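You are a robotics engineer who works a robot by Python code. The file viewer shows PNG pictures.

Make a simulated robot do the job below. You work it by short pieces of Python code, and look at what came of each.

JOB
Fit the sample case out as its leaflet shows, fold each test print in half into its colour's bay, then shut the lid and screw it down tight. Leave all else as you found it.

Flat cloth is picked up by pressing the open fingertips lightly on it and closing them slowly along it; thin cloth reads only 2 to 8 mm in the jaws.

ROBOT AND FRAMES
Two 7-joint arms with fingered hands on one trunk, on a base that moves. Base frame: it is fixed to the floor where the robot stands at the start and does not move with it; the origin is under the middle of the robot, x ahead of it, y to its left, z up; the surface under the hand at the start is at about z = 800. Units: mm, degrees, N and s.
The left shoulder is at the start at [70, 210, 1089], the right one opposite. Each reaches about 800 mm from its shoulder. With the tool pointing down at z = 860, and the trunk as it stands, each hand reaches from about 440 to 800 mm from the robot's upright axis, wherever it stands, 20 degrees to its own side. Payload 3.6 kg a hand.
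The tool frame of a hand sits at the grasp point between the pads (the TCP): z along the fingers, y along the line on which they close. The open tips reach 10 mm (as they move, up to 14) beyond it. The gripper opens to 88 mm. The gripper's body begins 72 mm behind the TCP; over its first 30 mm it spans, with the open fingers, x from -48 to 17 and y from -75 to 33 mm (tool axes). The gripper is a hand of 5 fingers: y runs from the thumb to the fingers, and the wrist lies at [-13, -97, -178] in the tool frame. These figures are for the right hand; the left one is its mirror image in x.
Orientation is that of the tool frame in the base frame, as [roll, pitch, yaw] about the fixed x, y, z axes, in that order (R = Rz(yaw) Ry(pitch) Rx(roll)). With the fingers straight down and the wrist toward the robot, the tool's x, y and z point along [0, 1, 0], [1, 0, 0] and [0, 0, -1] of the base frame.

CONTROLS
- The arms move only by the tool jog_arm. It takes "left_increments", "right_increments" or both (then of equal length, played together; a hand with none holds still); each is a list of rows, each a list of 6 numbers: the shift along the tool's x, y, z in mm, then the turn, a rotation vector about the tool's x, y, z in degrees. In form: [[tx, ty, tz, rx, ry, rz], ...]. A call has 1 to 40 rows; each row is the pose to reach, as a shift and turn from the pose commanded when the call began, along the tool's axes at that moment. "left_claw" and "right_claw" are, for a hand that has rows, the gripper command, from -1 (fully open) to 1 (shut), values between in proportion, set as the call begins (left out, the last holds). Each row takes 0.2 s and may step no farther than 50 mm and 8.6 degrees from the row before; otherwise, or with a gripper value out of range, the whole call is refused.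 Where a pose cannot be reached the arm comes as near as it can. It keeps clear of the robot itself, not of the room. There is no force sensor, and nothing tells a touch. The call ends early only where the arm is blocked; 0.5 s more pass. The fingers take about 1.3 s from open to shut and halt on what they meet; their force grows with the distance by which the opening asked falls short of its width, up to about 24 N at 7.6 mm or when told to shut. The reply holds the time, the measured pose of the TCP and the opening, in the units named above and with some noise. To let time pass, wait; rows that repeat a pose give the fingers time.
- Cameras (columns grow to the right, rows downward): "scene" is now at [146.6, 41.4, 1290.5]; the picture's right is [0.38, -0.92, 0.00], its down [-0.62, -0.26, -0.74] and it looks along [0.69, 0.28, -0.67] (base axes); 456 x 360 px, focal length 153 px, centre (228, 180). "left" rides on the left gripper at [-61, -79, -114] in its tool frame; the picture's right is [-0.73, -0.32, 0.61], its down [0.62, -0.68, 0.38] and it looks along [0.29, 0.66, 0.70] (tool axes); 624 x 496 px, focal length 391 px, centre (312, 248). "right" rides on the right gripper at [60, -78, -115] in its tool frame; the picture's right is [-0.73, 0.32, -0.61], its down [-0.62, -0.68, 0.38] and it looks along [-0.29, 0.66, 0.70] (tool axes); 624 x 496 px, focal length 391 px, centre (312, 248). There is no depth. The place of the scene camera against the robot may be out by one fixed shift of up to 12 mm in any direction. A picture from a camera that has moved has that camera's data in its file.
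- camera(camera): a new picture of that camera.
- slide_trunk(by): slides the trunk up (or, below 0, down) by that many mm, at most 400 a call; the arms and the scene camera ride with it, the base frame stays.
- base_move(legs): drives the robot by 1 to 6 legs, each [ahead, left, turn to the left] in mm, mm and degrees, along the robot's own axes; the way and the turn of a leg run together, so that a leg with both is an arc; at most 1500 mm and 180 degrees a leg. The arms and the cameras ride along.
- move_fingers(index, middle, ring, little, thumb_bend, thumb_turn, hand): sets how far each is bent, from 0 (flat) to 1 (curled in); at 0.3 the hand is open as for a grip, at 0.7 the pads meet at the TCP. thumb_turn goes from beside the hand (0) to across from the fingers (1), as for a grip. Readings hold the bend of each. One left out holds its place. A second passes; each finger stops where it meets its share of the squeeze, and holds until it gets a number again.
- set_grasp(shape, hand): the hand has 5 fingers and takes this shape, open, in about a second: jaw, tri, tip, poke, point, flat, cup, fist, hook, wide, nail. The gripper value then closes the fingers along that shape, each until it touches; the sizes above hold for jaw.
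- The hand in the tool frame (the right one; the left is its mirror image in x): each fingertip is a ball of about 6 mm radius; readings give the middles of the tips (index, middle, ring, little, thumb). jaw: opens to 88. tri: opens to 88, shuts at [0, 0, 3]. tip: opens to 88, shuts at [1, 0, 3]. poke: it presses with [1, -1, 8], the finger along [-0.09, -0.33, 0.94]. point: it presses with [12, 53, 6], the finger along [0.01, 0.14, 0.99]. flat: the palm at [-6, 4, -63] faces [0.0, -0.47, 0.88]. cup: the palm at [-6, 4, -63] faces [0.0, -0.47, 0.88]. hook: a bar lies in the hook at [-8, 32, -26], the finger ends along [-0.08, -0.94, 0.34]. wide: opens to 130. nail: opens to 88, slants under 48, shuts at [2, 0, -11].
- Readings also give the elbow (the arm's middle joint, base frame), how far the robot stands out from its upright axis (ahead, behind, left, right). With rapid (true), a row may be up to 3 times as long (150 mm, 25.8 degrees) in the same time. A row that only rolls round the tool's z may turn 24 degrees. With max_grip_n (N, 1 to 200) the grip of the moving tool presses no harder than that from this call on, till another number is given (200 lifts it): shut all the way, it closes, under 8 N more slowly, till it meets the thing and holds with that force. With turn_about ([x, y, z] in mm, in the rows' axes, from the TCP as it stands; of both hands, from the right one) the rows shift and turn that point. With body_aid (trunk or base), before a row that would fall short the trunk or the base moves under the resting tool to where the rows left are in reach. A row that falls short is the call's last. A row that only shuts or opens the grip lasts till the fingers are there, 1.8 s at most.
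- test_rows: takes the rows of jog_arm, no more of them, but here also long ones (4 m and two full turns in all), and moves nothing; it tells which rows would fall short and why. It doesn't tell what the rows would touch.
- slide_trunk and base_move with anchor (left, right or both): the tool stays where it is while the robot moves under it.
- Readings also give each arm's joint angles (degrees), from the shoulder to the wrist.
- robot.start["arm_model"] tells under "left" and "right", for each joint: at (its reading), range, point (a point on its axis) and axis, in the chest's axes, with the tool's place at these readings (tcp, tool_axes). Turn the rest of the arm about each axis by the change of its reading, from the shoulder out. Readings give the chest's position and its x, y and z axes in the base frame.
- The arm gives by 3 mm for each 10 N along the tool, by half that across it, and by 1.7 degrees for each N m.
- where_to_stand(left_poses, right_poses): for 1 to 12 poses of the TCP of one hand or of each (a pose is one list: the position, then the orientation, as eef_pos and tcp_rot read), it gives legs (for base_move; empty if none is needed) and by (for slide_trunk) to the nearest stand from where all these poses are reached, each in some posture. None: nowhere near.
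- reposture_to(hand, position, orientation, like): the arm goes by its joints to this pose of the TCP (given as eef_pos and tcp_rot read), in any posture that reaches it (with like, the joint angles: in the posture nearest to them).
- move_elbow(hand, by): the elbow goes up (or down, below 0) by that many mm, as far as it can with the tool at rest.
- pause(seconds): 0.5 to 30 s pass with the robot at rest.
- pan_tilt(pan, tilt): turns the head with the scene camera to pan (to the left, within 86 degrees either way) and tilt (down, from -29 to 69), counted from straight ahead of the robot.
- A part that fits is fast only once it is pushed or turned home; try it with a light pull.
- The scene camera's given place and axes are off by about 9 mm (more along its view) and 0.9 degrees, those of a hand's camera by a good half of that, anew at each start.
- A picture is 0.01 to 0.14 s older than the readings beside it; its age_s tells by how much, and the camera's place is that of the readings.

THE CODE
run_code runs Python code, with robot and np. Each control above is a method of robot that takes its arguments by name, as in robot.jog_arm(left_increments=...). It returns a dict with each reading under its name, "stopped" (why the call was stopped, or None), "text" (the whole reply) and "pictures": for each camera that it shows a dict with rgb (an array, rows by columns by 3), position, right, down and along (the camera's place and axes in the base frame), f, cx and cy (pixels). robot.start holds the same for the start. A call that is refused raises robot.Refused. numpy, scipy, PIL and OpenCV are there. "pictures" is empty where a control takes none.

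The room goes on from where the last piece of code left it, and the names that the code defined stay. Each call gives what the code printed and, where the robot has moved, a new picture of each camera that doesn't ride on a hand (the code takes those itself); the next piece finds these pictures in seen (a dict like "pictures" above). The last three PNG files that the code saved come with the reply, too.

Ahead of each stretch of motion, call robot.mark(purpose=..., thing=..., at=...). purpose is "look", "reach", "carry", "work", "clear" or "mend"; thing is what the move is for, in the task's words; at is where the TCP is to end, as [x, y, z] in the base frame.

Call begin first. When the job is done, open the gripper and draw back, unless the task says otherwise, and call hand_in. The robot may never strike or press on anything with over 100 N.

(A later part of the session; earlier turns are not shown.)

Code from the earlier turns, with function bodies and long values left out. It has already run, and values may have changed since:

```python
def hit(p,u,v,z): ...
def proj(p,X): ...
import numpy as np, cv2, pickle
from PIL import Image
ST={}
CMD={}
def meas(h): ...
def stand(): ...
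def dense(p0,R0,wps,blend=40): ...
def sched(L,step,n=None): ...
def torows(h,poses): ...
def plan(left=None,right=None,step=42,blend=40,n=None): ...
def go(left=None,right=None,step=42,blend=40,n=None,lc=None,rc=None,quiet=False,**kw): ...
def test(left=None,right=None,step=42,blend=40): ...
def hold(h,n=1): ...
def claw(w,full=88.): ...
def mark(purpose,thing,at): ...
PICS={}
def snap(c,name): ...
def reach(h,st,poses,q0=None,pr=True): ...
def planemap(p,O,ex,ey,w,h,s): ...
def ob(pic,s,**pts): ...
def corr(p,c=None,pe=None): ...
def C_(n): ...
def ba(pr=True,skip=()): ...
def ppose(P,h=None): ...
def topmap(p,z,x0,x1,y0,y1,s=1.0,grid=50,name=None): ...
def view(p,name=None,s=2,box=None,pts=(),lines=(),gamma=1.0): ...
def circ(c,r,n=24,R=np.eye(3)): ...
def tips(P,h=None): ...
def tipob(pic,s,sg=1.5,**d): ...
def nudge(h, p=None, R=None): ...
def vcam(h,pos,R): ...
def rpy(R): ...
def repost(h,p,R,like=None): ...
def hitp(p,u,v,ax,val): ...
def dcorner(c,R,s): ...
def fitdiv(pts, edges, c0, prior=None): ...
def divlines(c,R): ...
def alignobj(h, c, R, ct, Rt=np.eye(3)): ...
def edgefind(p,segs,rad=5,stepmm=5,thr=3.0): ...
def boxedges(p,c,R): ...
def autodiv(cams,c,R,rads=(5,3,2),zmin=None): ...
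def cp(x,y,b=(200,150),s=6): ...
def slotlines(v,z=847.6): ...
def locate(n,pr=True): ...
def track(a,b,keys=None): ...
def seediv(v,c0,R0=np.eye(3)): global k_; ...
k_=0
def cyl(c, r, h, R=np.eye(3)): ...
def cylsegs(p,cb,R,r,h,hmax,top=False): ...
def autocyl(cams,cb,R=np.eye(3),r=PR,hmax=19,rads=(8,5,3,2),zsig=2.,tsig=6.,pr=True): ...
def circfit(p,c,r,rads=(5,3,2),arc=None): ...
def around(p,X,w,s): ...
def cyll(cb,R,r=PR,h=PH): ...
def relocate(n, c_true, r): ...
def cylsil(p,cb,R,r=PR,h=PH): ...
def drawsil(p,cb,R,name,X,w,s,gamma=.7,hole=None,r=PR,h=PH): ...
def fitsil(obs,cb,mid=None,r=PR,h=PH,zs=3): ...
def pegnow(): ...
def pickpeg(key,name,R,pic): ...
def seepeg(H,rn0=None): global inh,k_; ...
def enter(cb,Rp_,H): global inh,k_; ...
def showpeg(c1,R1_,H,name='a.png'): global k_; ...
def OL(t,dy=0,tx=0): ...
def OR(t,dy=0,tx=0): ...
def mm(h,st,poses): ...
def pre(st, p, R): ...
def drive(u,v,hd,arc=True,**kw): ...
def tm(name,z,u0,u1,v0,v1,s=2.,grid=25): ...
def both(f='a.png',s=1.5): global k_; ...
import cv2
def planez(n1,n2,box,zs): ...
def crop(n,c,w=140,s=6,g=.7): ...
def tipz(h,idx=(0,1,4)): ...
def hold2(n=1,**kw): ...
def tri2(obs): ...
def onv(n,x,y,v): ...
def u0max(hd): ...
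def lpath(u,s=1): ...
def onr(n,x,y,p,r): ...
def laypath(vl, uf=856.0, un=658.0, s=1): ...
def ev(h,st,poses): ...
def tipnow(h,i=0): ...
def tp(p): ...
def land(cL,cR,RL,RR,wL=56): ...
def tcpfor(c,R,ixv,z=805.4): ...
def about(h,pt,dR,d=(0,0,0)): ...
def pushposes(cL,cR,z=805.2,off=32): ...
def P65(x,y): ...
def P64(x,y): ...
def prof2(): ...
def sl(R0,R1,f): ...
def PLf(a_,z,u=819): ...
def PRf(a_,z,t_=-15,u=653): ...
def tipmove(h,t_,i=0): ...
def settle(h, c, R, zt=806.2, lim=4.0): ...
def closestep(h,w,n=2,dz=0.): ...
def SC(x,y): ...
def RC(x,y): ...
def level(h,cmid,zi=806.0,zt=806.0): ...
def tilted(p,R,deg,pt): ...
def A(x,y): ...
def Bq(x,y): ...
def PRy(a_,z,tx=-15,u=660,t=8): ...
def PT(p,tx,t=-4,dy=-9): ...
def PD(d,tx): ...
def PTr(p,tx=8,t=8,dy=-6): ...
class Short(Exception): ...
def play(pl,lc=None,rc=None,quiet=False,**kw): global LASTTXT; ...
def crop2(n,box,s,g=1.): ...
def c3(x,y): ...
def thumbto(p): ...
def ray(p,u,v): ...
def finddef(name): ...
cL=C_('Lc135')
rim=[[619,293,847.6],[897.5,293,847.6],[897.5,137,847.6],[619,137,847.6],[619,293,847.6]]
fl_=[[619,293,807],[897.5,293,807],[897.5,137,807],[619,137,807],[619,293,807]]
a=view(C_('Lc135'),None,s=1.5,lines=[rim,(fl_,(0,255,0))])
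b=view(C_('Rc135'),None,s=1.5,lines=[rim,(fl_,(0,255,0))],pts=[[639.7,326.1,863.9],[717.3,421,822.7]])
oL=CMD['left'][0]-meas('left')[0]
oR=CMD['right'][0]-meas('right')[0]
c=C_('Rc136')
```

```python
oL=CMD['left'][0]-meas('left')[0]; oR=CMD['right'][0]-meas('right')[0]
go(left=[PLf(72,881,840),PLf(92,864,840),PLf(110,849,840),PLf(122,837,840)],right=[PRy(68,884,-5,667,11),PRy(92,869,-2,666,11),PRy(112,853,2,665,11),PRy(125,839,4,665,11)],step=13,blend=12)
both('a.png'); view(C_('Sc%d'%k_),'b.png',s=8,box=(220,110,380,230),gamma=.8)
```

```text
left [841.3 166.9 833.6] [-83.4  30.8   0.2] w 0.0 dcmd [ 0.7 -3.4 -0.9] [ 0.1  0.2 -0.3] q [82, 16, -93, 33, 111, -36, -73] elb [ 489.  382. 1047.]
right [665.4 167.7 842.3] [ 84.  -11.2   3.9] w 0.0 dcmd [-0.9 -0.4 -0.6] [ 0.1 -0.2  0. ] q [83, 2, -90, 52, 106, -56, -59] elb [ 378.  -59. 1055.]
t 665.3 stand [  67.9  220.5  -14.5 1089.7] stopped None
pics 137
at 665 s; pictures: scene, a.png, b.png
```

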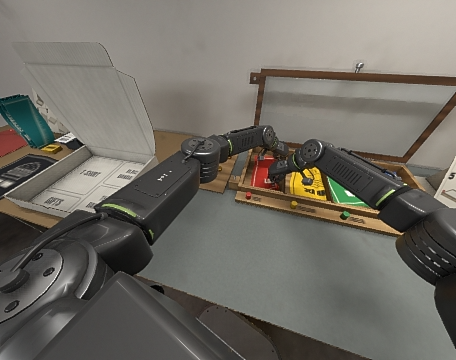

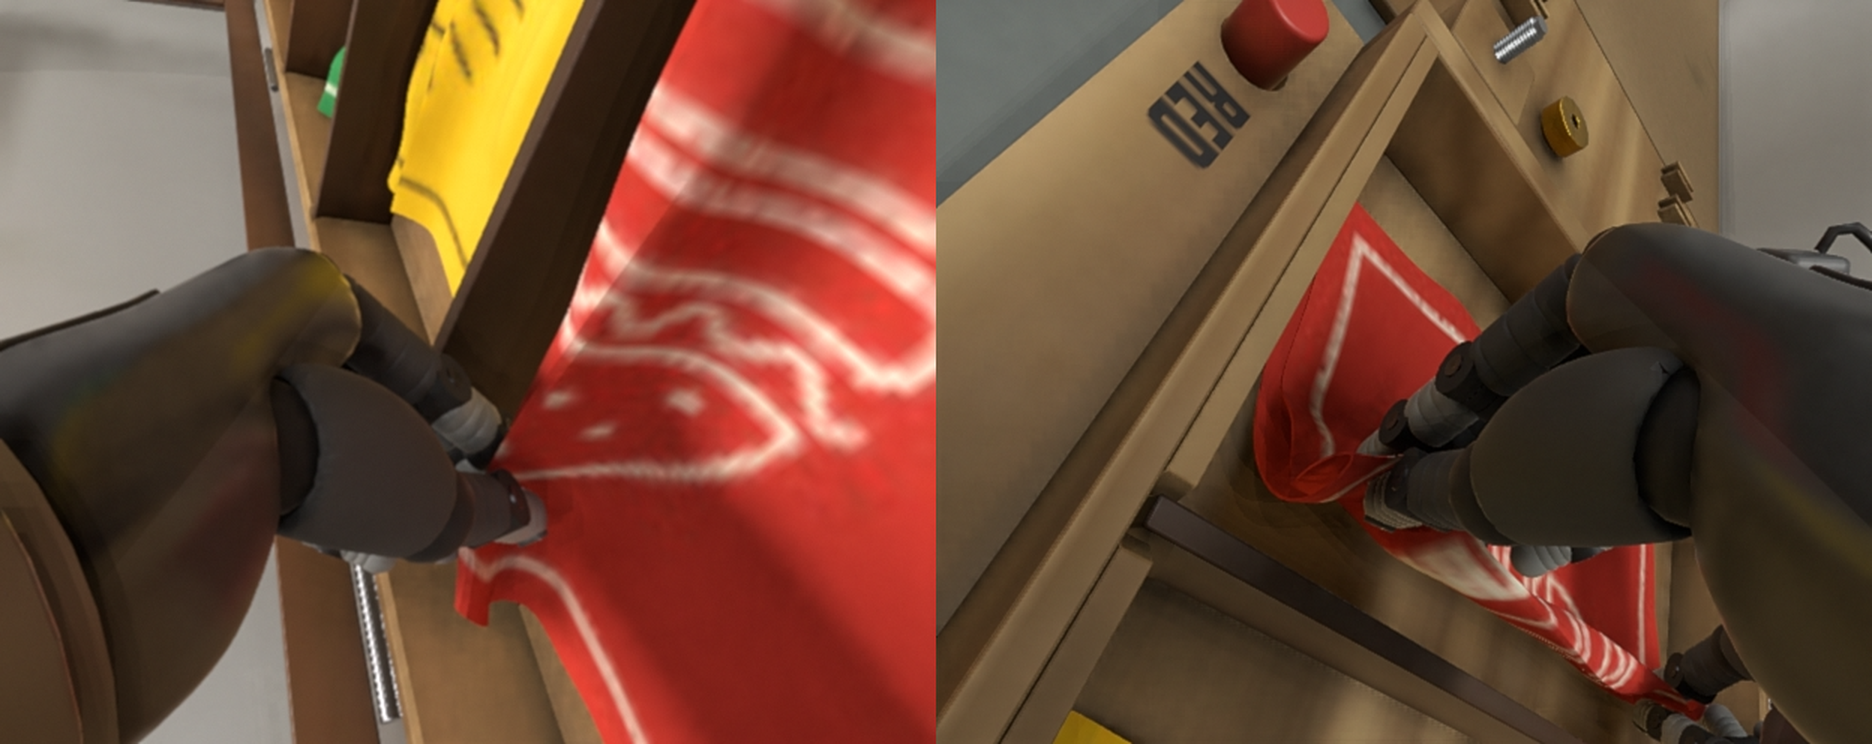

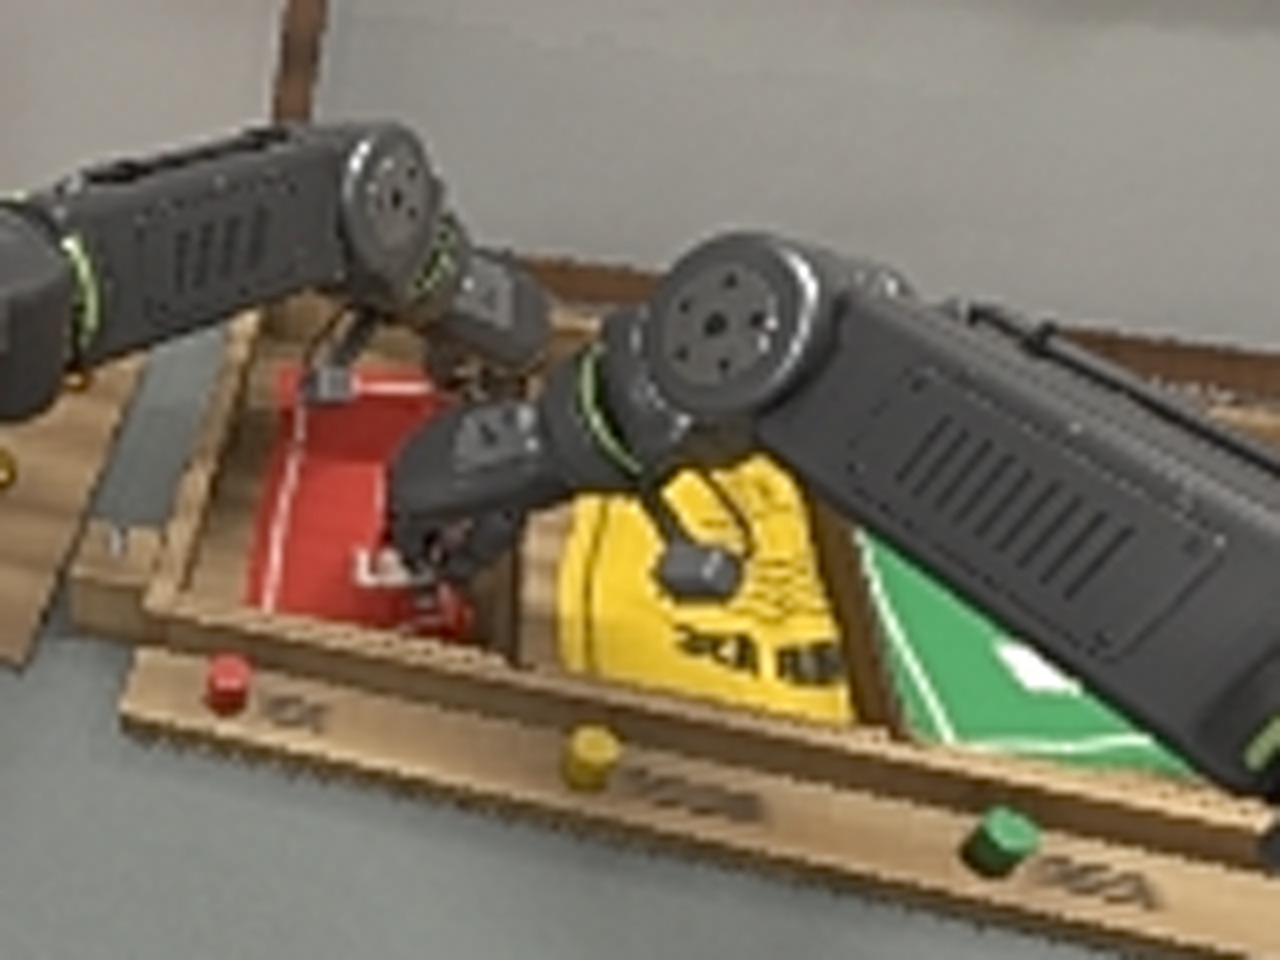

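```python
view(C_('Rc137'),'a.png',s=5,box=(180,110,400,370),gamma=.6)
c=C_('Rc137')
for nm,px in dict(corner=(280,135),b=(245,195),fold=(215,290)).items(): print(nm,[np.round(hit(c,*px,z)) for z in (809,813,820)])
```

```text
corner [array([636., 263., 809.]), array([634., 259., 813.]), array([632., 251., 820.])]
b [array([635., 218., 809.]), array([634., 215., 813.]), array([631., 210., 820.])]
fold [array([644., 173., 809.]), array([642., 171., 813.]), array([639., 168., 820.])]
at 665 s; pictures: a.png
```

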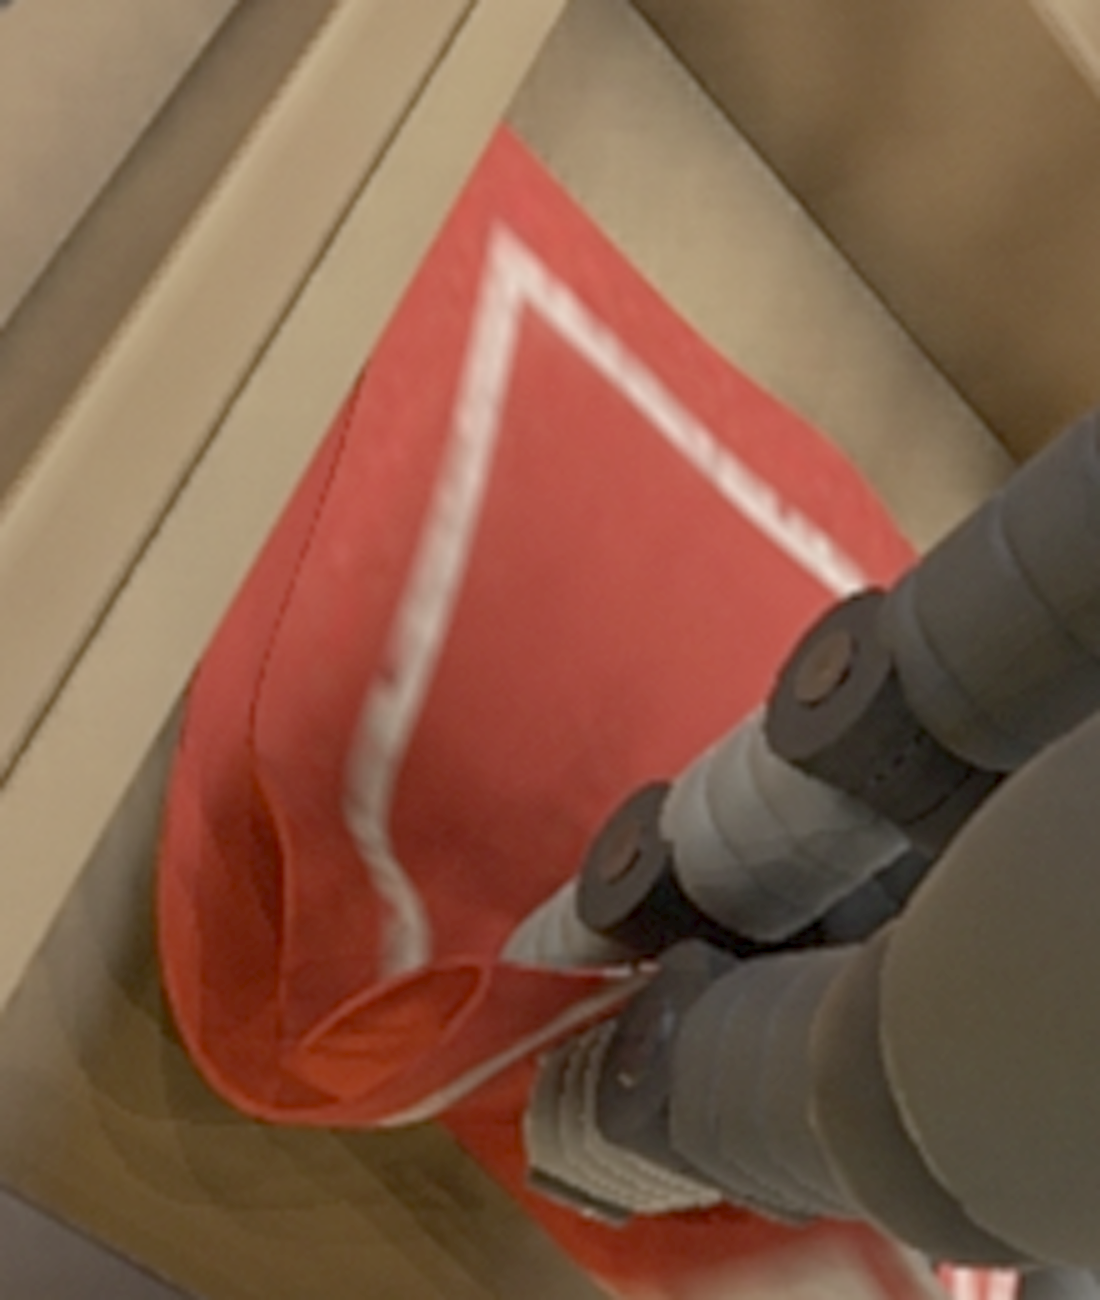

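```python
oL=CMD['left'][0]-meas('left')[0]; oR=CMD['right'][0]-meas('right')[0]
go(left=[PLf(127,831,841)],right=[PRy(128,835,7,665,11)],n=2,quiet=True)
mark('clear','red test print',PLf(118,900,835)[0])
L=[PLf(126,831,841),PLf(124,832,841),PLf(122,834,841),PLf(121,840,841),PLf(121,852,840),PLf(121,872,838),PLf(119,898,835)]
R_=[PRy(127,835,7,665,11),PRy(125,836,7,665,11),PRy(123,838,7,665,11),PRy(123,845,7,665,11),PRy(125,858,6,665,11),PRy(128,880,4,662,11),PRy(132,910,0,655,11)]
play({'left':L,'right':R_},lc=claw(36),rc=claw(30))
both('a.png'); view(C_('Sc%d'%k_),'b.png',s=8,box=(220,110,380,230),gamma=.8)
```

```text
left [833.5 175.6 897.8] [-83.3  30.9   0.1] w 37.0 dcmd [-0.8 -1.7 -1.1] [ 0.1  0.1 -0.2] q [90, 22, -98, 46, 107, -39, -62] elb [ 494.  423. 1086.]
right [654.5 163.2 908.8] [ 84.1 -11.    0.3] w 31.9 dcmd [-1.4  1.8 -1.8] [-0.3  0.   0. ] q [88, 8, -87, 61, 109, -59, -55] elb [ 373.  -88. 1081.]
t 668.7 stand [  67.8  220.6  -14.5 1089.6] stopped None
pics 138
at 669 s; pictures: scene, a.png, b.png
```

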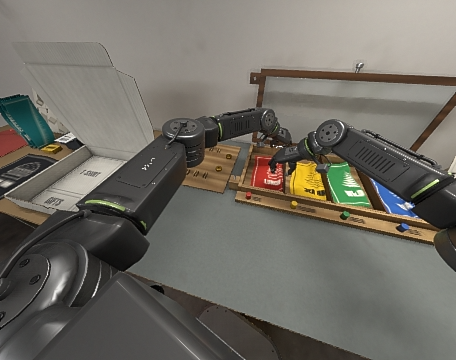

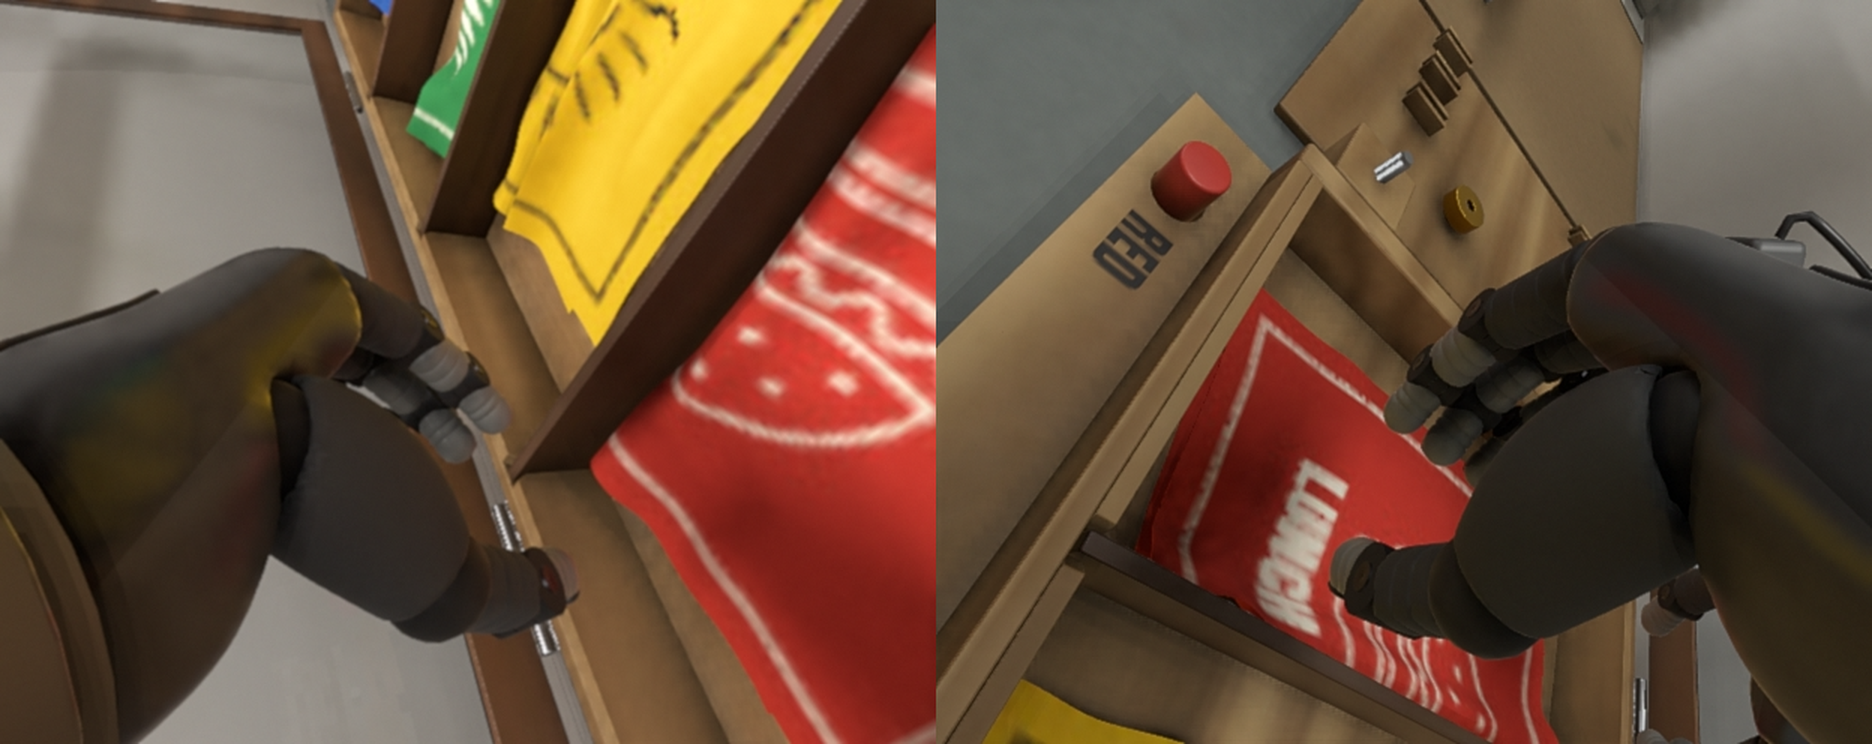

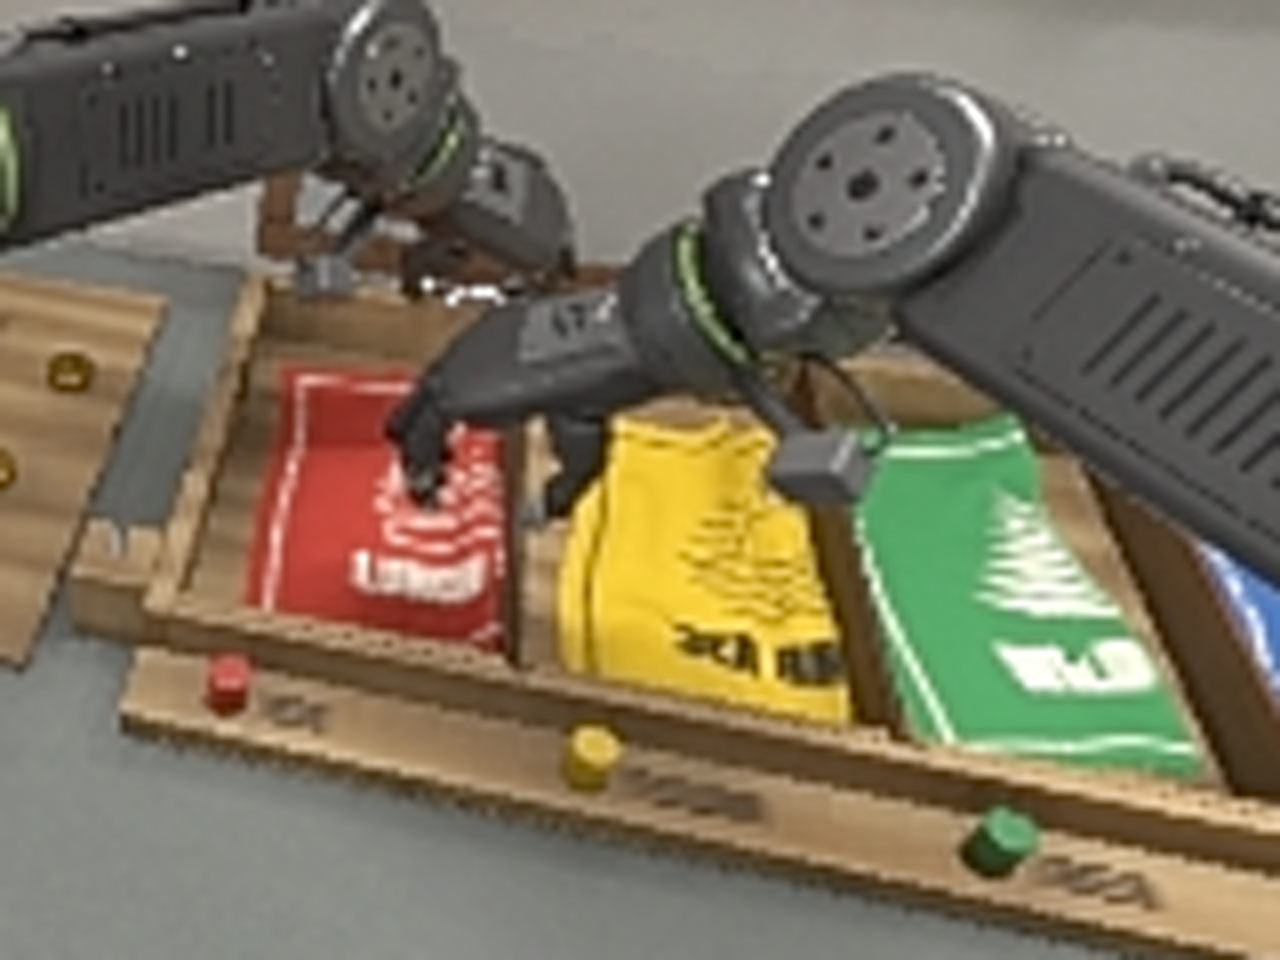

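```python
K=np.array([960,-28,1179.])
c_=[]
for n in PICS:
    try: c=C_(n)
    except Exception as e: continue
    d=K-c['position']; w=d@c['along']
    if w<50: continue
    x,y=proj(c,K); H,W=c['rgb'].shape[:2]
    if 15<x<W-15 and 15<y<H-15: c_.append((w/c['f'],n,x,y))
c_.sort(); print([(round(a,2),n) for a,n,x,y in c_[:40]])
ims=[]
for a,n,x,y in c_[:24]:
    r=int(45/a); im=cv2.getRectSubPix(PICS[n]['rgb'],(2*r,2*r),(float(x-.5),float(y-.5))); im=cv2.resize(im,(300,300),interpolation=cv2.INTER_CUBIC)
    cv2.putText(im,n,(4,16),0,0.6,(255,255,0),2); ims.append(im)
while len(ims)%6: ims.append(np.zeros_like(ims[0]))
Image.fromarray(np.vstack([np.hstack(ims[i:i+6]) for i in range(0,len(ims),6)])).save('a.png')
```

```text
[(np.float64(1.37), 'Lc134'), (np.float64(1.47), 'L33'), (np.float64(1.51), 'L35'), (np.float64(1.51), 'L36'), (np.float64(1.51), 'L38'), (np.float64(1.51), 'L37'), (np.float64(1.51), 'L34'), (np.float64(3.44), 'Sc137'), (np.float64(3.44), 'Sc138'), (np.float64(3.44), 'Sc136'), (np.float64(3.44), 'Sc135'), (np.float64(3.66), 'Sc108'), (np.float64(3.66), 'Sc112'), (np.float64(3.66), 'Sc111'), (np.float64(3.66), 'Sc110'), (np.float64(3.66), 'Sc109'), (np.float64(3.66), 'Sc107'), (np.float64(3.66), 'Sc106'), (np.float64(3.66), 'Sy6'), (np.float64(3.66), 'Sy10'), (np.float64(3.66), 'Sr0'), (np.float64(3.66), 'Sy11'), (np.float64(3.74), 'S1'), (np.float64(3.8), 'Sc27'), (np.float64(3.82), 'Sc28'), (np.float64(3.82), 'Sc30'), (np.float64(3.82), 'Sc29'), (np.float64(3.82), 'S58'), (np.float64(3.82), 'Sc32'), (np.float64(3.83), 'S56'), (np.float64(3.83), 'S57'), (np.float64(3.83), 'Sc31'), (np.float64(4.05), 'Sc130'), (np.float64(4.05), 'Sc123'), (np.float64(4.05), 'Sc124'), (np.float64(4.05), 'Sc126'), (np.float64(4.06), 'Sc134'), (np.float64(4.06), 'Sc128'),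 (np.float64(4.06), 'Sc113'), (np.float64(4.06), 'Sc122')]
at 669 s; pictures: a.png
```

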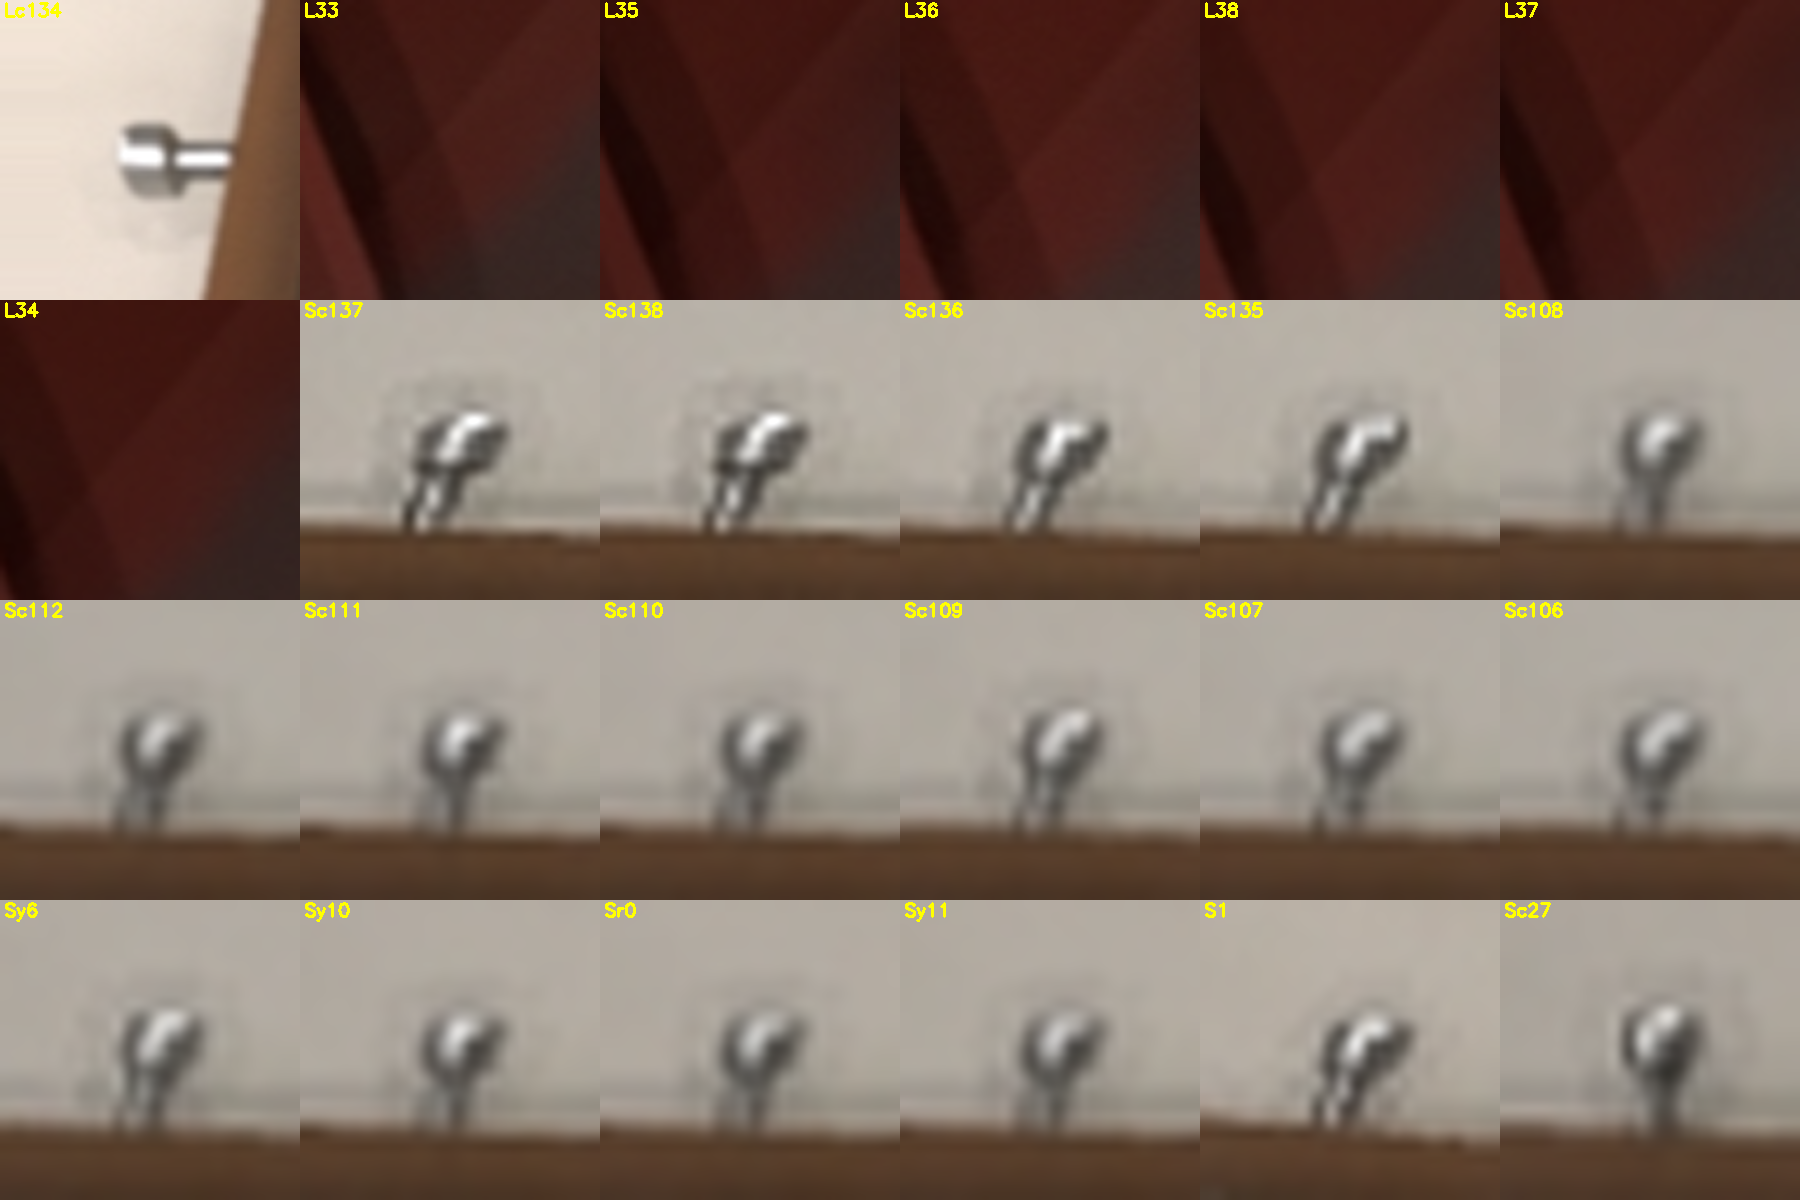

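```python
c=C_('Sc135')
print('wall',hit(c,220+10/8,90+398/8,800),hit(c,220+200/8,90+428/8,800))
a=view(C_('Lc137'),None,s=5,box=(190,330,330,496),gamma=.7); b=view(C_('Lc138'),None,s=5,box=(290,300,430,466),gamma=.7)
Image.fromarray(np.hstack([a,b])).save('a.png')
view(C_('Lc134'),'b.png',s=3,box=(0,0,330,400),gamma=.8)
```

```text
wall [994.83 495.74 800.  ] [989.69 349.66 800.  ]
at 669 s; pictures: a.png, b.png
```

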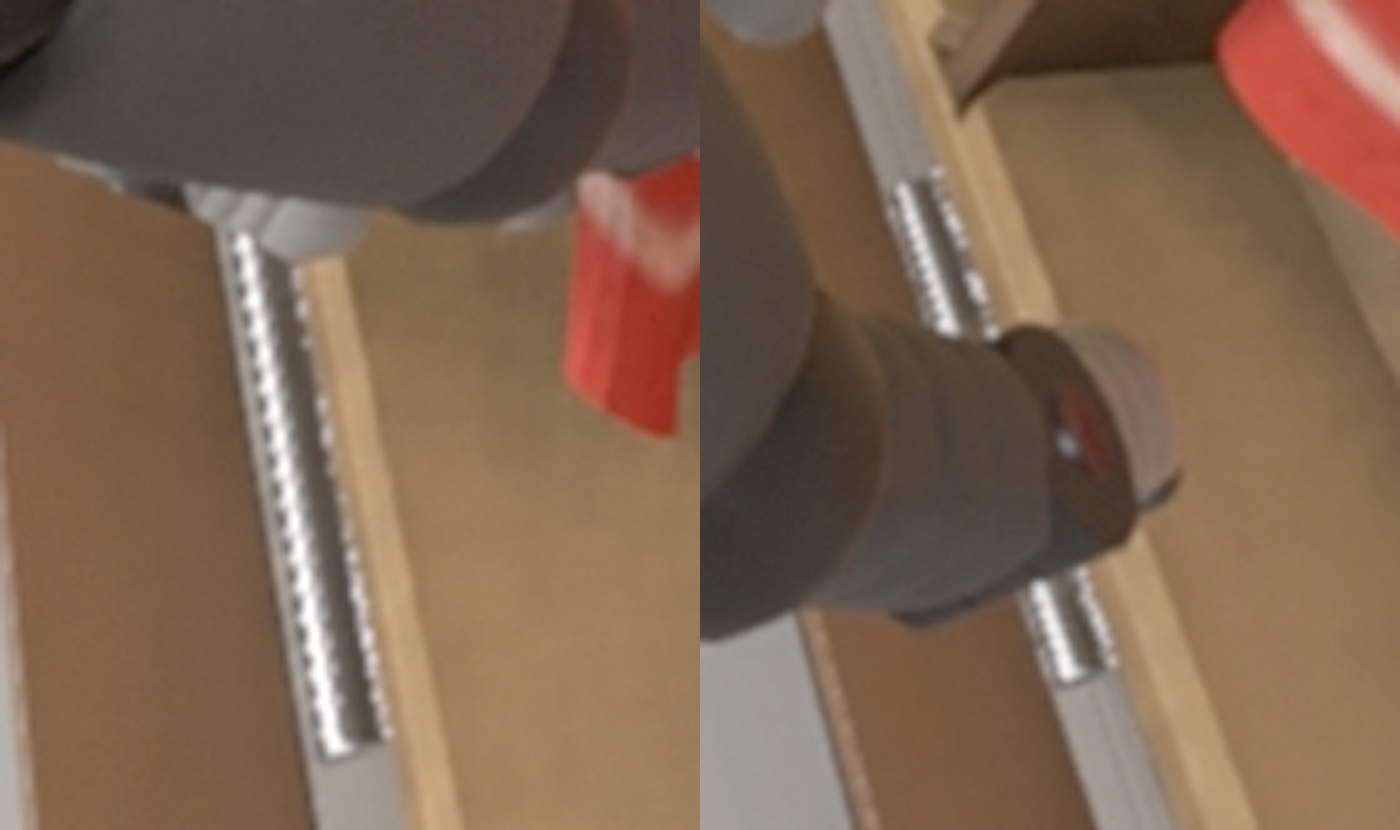

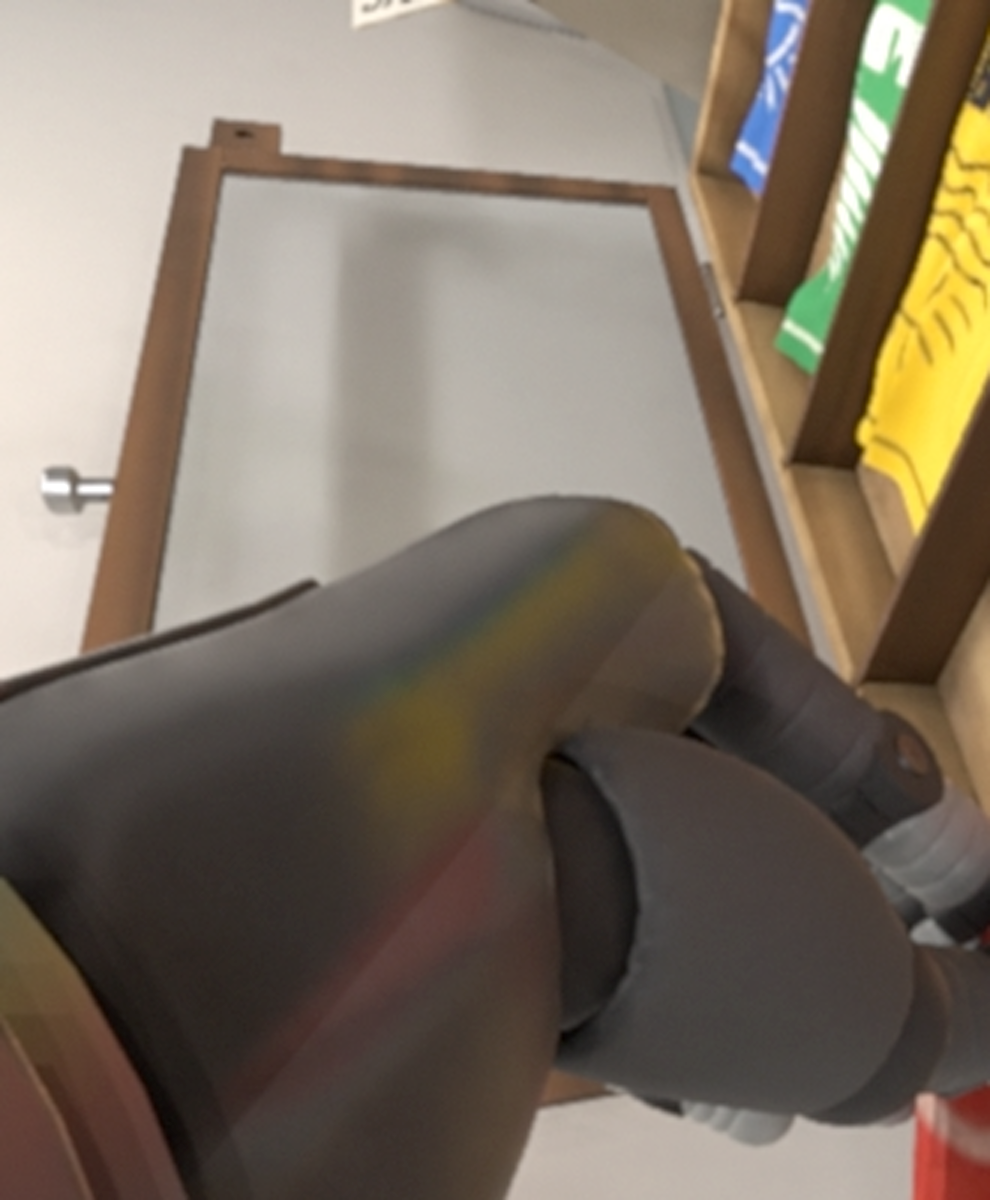

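```python
print(tri2([('Lc137',(261.6,480)),('Lc138',(367.4,435.4))]))
print('knob',tri2([('Lc134',(20.5,163.5)),('Sc137',tuple(proj(C_('Sc137'),K)+np.array([ (462-450)/300*26, (440-450)/300*26 ])))]))
# all views of the knob's head in the head camera
def knobpx(n,K):
    c=C_(n); x,y=proj(c,K); im=PICS[n]['rgb'].astype(float).mean(2)
    x0,y0=int(round(x)),int(round(y)); return x,y
L134=C_('Lc134')
print([np.round(proj(L134,X),1) for X in (K,)])
for uu in (955,960,965):
    d=ray(L134,20.5,163.5); print(uu, np.round(L134['position']+d*(uu-L134['position'][0])/d[0],1))
for nm,px in dict(earhole=(81,44.5),topcorner=(61,49),botcorner=(224.5,63),stem=(37.5,163.5)).items():
    d=ray(L134,*px); t=((-383 if nm=='earhole' else -363 if 'corner' in nm else -28)-L134['position'][1])/d[1]; print(nm,np.round(L134['position']+d*t,1))
```

```text
[918.64 201.48 849.63]
knob [ 968.12  -32.66 1180.47]
[array([ 20.3, 161.1])]
955 [ 955.   -17.1 1176.7]
960 [ 960.   -23.  1178.2]
965 [ 965.   -28.9 1179.6]
earhole [ 952.9 -383.  1127.3]
topcorner [ 959.7 -363.  1159.2]
botcorner [ 918.7 -363.   856.8]
stem [ 961.6  -28.  1159.7]
at 669 s; pictures: none, as the robot has not moved
```

```python
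seen_=set()
for n,p in PICS.items():
    st=p.get('st')
    if not st: continue
    for h in ('left','right'):
        f=np.array(st[h+'_fingertips']); key=(h,)+tuple(np.round(f[:,1]/14).astype(int))+tuple(np.round(f[:,2]/14).astype(int))
        if key not in seen_:
            seen_.add(key); print(n,h,st[h+'_width'],np.round(f).astype(int).tolist(), st.get(h+'_fingers', ''))
print([k for k in ST.keys()])
c=C_('Sc135')
for nm,px in dict(red=(230,835),yellow=(597,908),green=(1010,992)).items(): print(nm,hit(c,220+px[0]/8,90+px[1]/8,843))
```

```text
S0 left 87.6 [[-5, 48, 2], [9, 50, 2], [23, 50, 0], [36, 48, -16], [-1, -50, 1]] 
S0 right 87.8 [[4, 49, 2], [-9, 51, 3], [-23, 50, 0], [-36, 47, -16], [0, -50, 1]] 
L2 left 36.6 [[-7, 24, 3], [7, 24, 4], [21, -6, -46], [31, -7, -51], [-1, -24, 2]] 
L3 left 19.6 [[-9, 17, 4], [7, 16, 3], [21, -6, -47], [31, -7, -51], [0, -17, 3]] 
L4 left 0.0 [[-7, 6, 3], [8, 5, 3], [20, -5, -54], [31, -6, -60], [0, -7, 2]] 
L5 left 0.0 [[-8, 6, 4], [8, 4, 2], [21, -4, -55], [32, -5, -60], [-2, -8, 2]] 
L23 left 1.5 [[-7, 5, 4], [7, 8, 2], [21, -5, -54], [31, -5, -60], [0, -7, 2]] 
L30 left 34.6 [[0, 23, 3], [7, -3, -38], [21, -6, -48], [31, -7, -52], [1, -23, 3]] 
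L32 left 16.3 [[-1, 14, 3], [7, -4, -45], [21, -6, -51], [30, -6, -56], [0, -14, 2]] 
R36 left 27.9 [[1, 18, 4], [6, -4, -40], [21, -6, -47], [30, -8, -51], [-1, -21, 2]] 
R37 left 14.7 [[0, 12, 3], [6, -2, -50], [22, -4, -55], [31, -6, -59], [2, -14, 0]] 
R39 left 30.0 [[0, 20, 4], [7, -3, -40], [21, -6, -47], [30, -7, -52], [0, -21, 3]] 
L39 left 1.4 [[-2, 3, 3], [7, -3, -40], [21, -6, -47], [30, -7, -52], [0, -10, 3]] 
R40 left 0.0 [[-3, 0, 3], [7, -3, -40], [21, -6, -47], [32, -7, -53], [6, 0, 1]] 
R42 left 14.4 [[-1, 13, 4], [7, -3, -42], [21, -5, -48], [31, -6, -54], [0, -15, 1]] 
L46 left 41.0 [[0, 26, 3], [8, -3, -40], [21, -6, -46], [31, -7, -53], [0, -27, 1]] 
L51 right 76.6 [[0, 51, 2], [-8, -2, -40], [-21, -6, -47], [-30, -7, -52], [0, -51, 1]] 
L52 right 44.4 [[0, 28, 4], [-8, -4, -40], [-21, -6, -47], [-30, -7, -52], [0, -29, 3]] 
Lc18 left 16.2 [[-2, 0, 2], [7, -2, -40], [21, -6, -48], [31, -7, -52], [2, -28, 2]] 
Lc18 right 7.6 [[1, 4, 4], [-8, -4, -40], [-21, -6, -47], [-30, -7, -52], [0, -16, 2]] 
Lc19 right 22.9 [[1, 14, 2], [-7, -3, -40], [-21, -6, -47], [-31, -7, -54], [0, -19, 2]] 
Lc20 left 0.2 [[-1, 11, 5], [7, -3, -39], [21, -6, -48], [30, -6, -52], [-1, -6, 3]] 
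Lc21 left 0.2 [[-3, -7, 0], [8, -3, -41], [21, -6, -48], [31, -7, -52], [5, 2, 1]] 
Lc21 right 0.2 [[5, -14, -5], [-8, -1, -42], [-21, -6, -50], [-31, -6, -56], [-4, 8, -2]] 
Lc22 left 82.4 [[-5, 48, 2], [9, 50, 4], [23, 49, 0], [36, 44, -16], [0, -50, 0]] 
Lc23 left 65.5 [[-5, 42, 2], [9, 38, 3], [23, 38, 0], [36, 39, -11], [1, -41, 2]] 
Lc23 right 65.8 [[4, 41, 3], [-9, 37, 3], [-23, 38, 0], [-36, 39, -11], [0, -42, 2]] 
Lc24 right 30.2 [[5, 25, 4], [-9, 18, 4], [-23, 18, -1], [-35, 20, -11], [-1, -22, 3]] 
Lc25 left 11.1 [[-4, 15, 2], [10, 9, 4], [23, 8, 0], [36, 9, -10], [-2, 3, -3]] 
Lc25 right 3.5 [[5, 10, 4], [-9, 5, 3], [-24, 5, 0], [-36, 7, -10], [1, -9, 2]] 
Lc26 left 4.6 [[-6, 15, 3], [8, 0, 1], [23, 3, 0], [36, 4, -10], [-3, 5, -2]] 
Lc26 right 0.0 [[5, 8, 4], [-11, 2, 5], [-22, 0, 0], [-35, 2, -11], [0, 0, 2]] 
Lc29 left 43.9 [[-5, 28, 3], [9, 28, 2], [23, 29, 0], [34, 30, -9], [0, -29, 3]] 
Lc29 right 43.7 [[5, 28, 2], [-9, 28, 4], [-23, 28, 0], [-36, 30, -11], [0, -29, 2]] 
Lc30 left 0.1 [[-2, 0, 3], [6, -3, -39], [21, -6, -46], [31, -7, -52], [-5, -3, -35]] 
L53 left 0.1 [[-2, -2, 2], [6, -3, -39], [22, -8, -49], [31, -7, -52], [-5, -3, -35]] 
L55 left 80.8 [[-12, 52, 0], [8, -5, -49], [21, -8, -53], [31, -8, -56], [-15, 26, -23]] 
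Lc34 left 54.8 [[-5, 34, 3], [10, 35, 3], [23, 34, 0], [36, 36, -11], [0, -35, 2]] 
Lc35 left 34.1 [[-5, 22, 2], [10, 25, 3], [22, 26, 0], [36, 27, -10], [0, -20, 2]] 
Lc36 right 80.2 [[5, 51, 0], [-9, 49, 3], [-23, 50, 1], [-37, 48, -16], [0, -51, 1]] 
Lc39 left 57.8 [[-5, 34, 3], [9, 31, 4], [23, 31, 1], [36, 30, -9], [1, -40, 2]] 
Lc40 right 43.1 [[5, 29, 3], [-9, 20, 4], [-23, 18, 0], [-36, 22, -10], [-1, -34, 2]] 
Lc41 right 20.2 [[6, 24, 3], [-9, -2, 2], [-23, 8, 0], [-36, 8, -10], [0, -18, 1]] 
Lc42 left 85.6 [[-5, 50, 2], [9, 50, 4], [23, 50, 0], [36, 47, -16], [-1, -50, 1]] 
Lc43 right 86.5 [[5, 47, 3], [-10, 46, 4], [-23, 50, 1], [-36, 48, -17], [0, -50, 1]] 
Lc44 left 52.3 [[-5, 50, 2], [9, 50, 4], [23, 50, 0], [36, 47, -16], [-5, -18, 3]] 
Lc44 right 51.9 [[5, 48, 3], [-9, 50, 3], [-23, 50, 1], [-36, 48, -17], [5, -19, 3]] 
Lc46 right 49.8 [[6, 45, 4], [-9, 25, 3], [-23, 27, 1], [-38, 31, -10], [4, -20, 3]] 
Lc47 left 52.4 [[-5, 48, 3], [9, 50, 4], [23, 50, 0], [36, 47, -16], [-2, -18, 3]] 
Lc52 right 29.1 [[4, 26, 3], [-10, 50, 3], [-23, 50, 0], [-37, 48, -16], [3, -18, 2]] 
Lc53 right 10.5 [[5, 10, 3], [-9, 10, 2], [-24, 11, 1], [-40, 25, -8], [4, -16, 4]] 
Lc55 left 24.6 [[-5, 21, 4], [10, 50, 4], [23, 51, 0], [36, 47, -16], [-4, -18, 3]] 
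R60 right 0.0 [[5, 5, 4], [-9, 2, 3], [-23, -2, 0], [-36, 18, -10], [-2, -11, 4]] 
Lc57 right 0.0 [[6, 1, 3], [-11, 2, 5], [-23, -2, 0], [-35, 0, -10], [-2, -6, 2]] 
Lc58 left 69.4 [[-4, 40, 3], [8, 36, 3], [22, 36, 0], [35, 34, -10], [1, -46, 2]] 
Lc59 left 56.1 [[-6, 35, 3], [9, 35, 4], [24, 35, 0], [36, 36, -11], [2, -35, 2]] 
Lc60 left 57.4 [[-5, 35, 2], [9, 35, 4], [24, 35, 0], [36, 36, -11], [0, -35, 3]] 
Lc61 left 57.9 [[-4, 35, 3], [9, 35, 4], [24, 35, 0], [36, 36, -11], [0, -35, 3]] 
Lc62 left 5.8 [[-5, 32, 4], [10, 3, 4], [23, -2, 0], [36, 0, -9], [-1, -6, 3]] 
Lc67 left 0.0 [[-6, 5, 4], [9, 3, 5], [22, -3, 1], [35, 1, -11], [-1, -4, 4]] 
Lc69 left 0.6 [[-6, 3, 4], [10, 19, 5], [23, 17, 0], [35, 18, -10], [7, 9, -2]] 
Lc75 left 0.2 [[-6, 1, 4], [10, 5, 4], [23, 6, 0], [36, 11, -10], [2, -11, 3]] 
Lc76 left 0.2 [[-2, 2, 3], [10, 3, 3], [24, -2, 0], [36, 1, -10], [2, -9, 3]] 
Lc77 left 25.8 [[-5, 18, 4], [9, 18, 2], [23, 18, 0], [36, 20, -10], [0, -20, 2]] 
Lc80 left 82.8 [[-6, 49, 2], [9, 49, 2], [23, 50, 0], [36, 46, -15], [-1, -50, 0]] 
Ra right 44.1 [[5, 10, 5], [-9, 10, 3], [-24, 15, 0], [-35, 16, -9], [-7, -47, 1]] 
Rb right 6.2 [[4, 3, 2], [-10, 4, 2], [-24, 3, 2], [-37, 4, -10], [-1, -7, 0]] 
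Lc81 right 9.9 [[6, 12, 4], [-10, 9, 2], [-23, 7, 0], [-36, 8, -10], [3, 4, -3]] 
Lc82 right 0.3 [[5, 2, 2], [-8, -2, 0], [-23, 1, 0], [-35, 2, -10], [1, 10, -4]] 
Lc89 right 21.2 [[5, 6, 4], [-10, 9, 3], [-24, 11, 0], [-36, 19, -10], [-1, -28, 2]] 
Lc92 left 54.6 [[-6, 33, 4], [9, 33, 3], [23, 33, 0], [36, 35, -10], [0, -34, 3]] 
Lc99 left 27.3 [[-5, 22, 3], [10, 21, 2], [23, 21, 0], [36, 23, -10], [0, -21, 3]] 
Lc103 right 22.1 [[5, 14, 2], [-9, 17, 4], [-22, 14, 1], [-37, 16, -12], [1, -10, 1]] 
Lc105 right 0.9 [[6, 9, 4], [-9, 7, 3], [-24, 5, 1], [-36, 3, -10], [0, 1, -1]] 
Ly7 right 0.0 [[12, 54, -1], [-8, -6, -48], [-21, -8, -52], [-31, -8, -56], [15, 26, -21]] 
Lc115 left 80.7 [[-12, 47, 1], [7, -6, -47], [21, -8, -53], [31, -8, -56], [-15, 26, -23]] 
Lc115 right 80.5 [[11, 48, 2], [-8, -6, -48], [-21, -8, -52], [-31, -8, -56], [15, 26, -21]] 
Lc120 right 58.8 [[5, 34, 3], [-9, 35, 3], [-23, 34, 0], [-35, 38, -11], [0, -35, 4]] 
Lc121 right 12.5 [[5, 10, 2], [-9, 8, 1], [-24, 9, -1], [-36, 10, -10], [1, -2, -3]] 
Lc124 right 30.2 [[4, 22, 3], [-9, 21, 3], [-22, 21, 0], [-36, 20, -10], [0, -20, 2]] 
Lc128 left 79.3 [[-5, 46, 3], [10, 48, 3], [23, 50, 0], [36, 47, -14], [-1, -50, 1]] 
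Lc130 left 36.7 [[-6, 19, 3], [9, 21, 3], [23, 20, 0], [36, 22, -10], [2, -28, 2]] 
Lc138 right 31.9 [[4, 20, 4], [-10, 20, 2], [-24, 22, 0], [-36, 23, -10], [0, -22, 2]] 
['stopped', 'text', 'time', 'left_eef_pos', 'left_tcp_rot', 'left_width', 'left_shape', 'left_bend', 'left_fingertips', 'left_joint angles', 'left_elbow', 'right_eef_pos', 'right_tcp_rot', 'right_width', 'right_shape', 'right_bend', 'right_fingertips', 'right_joint angles', 'right_elbow', 'trunk travel left (down, up)', 'robot x, y, heading', 'stands out', 'chest position', 'chest axes', 'head pan, tilt', 'arm_model', 'taken', "right joints allow a turn about the tool's z of", "left joints allow a turn about the tool's z of", 'right hand out of reach, approached as far as the arm can']
red [580.89 258.77 843.  ]
yellow [581.83  98.09 843.  ]
green [581.8 -62.6 843. ]
at 669 s; pictures: none, as the robot has not moved
```

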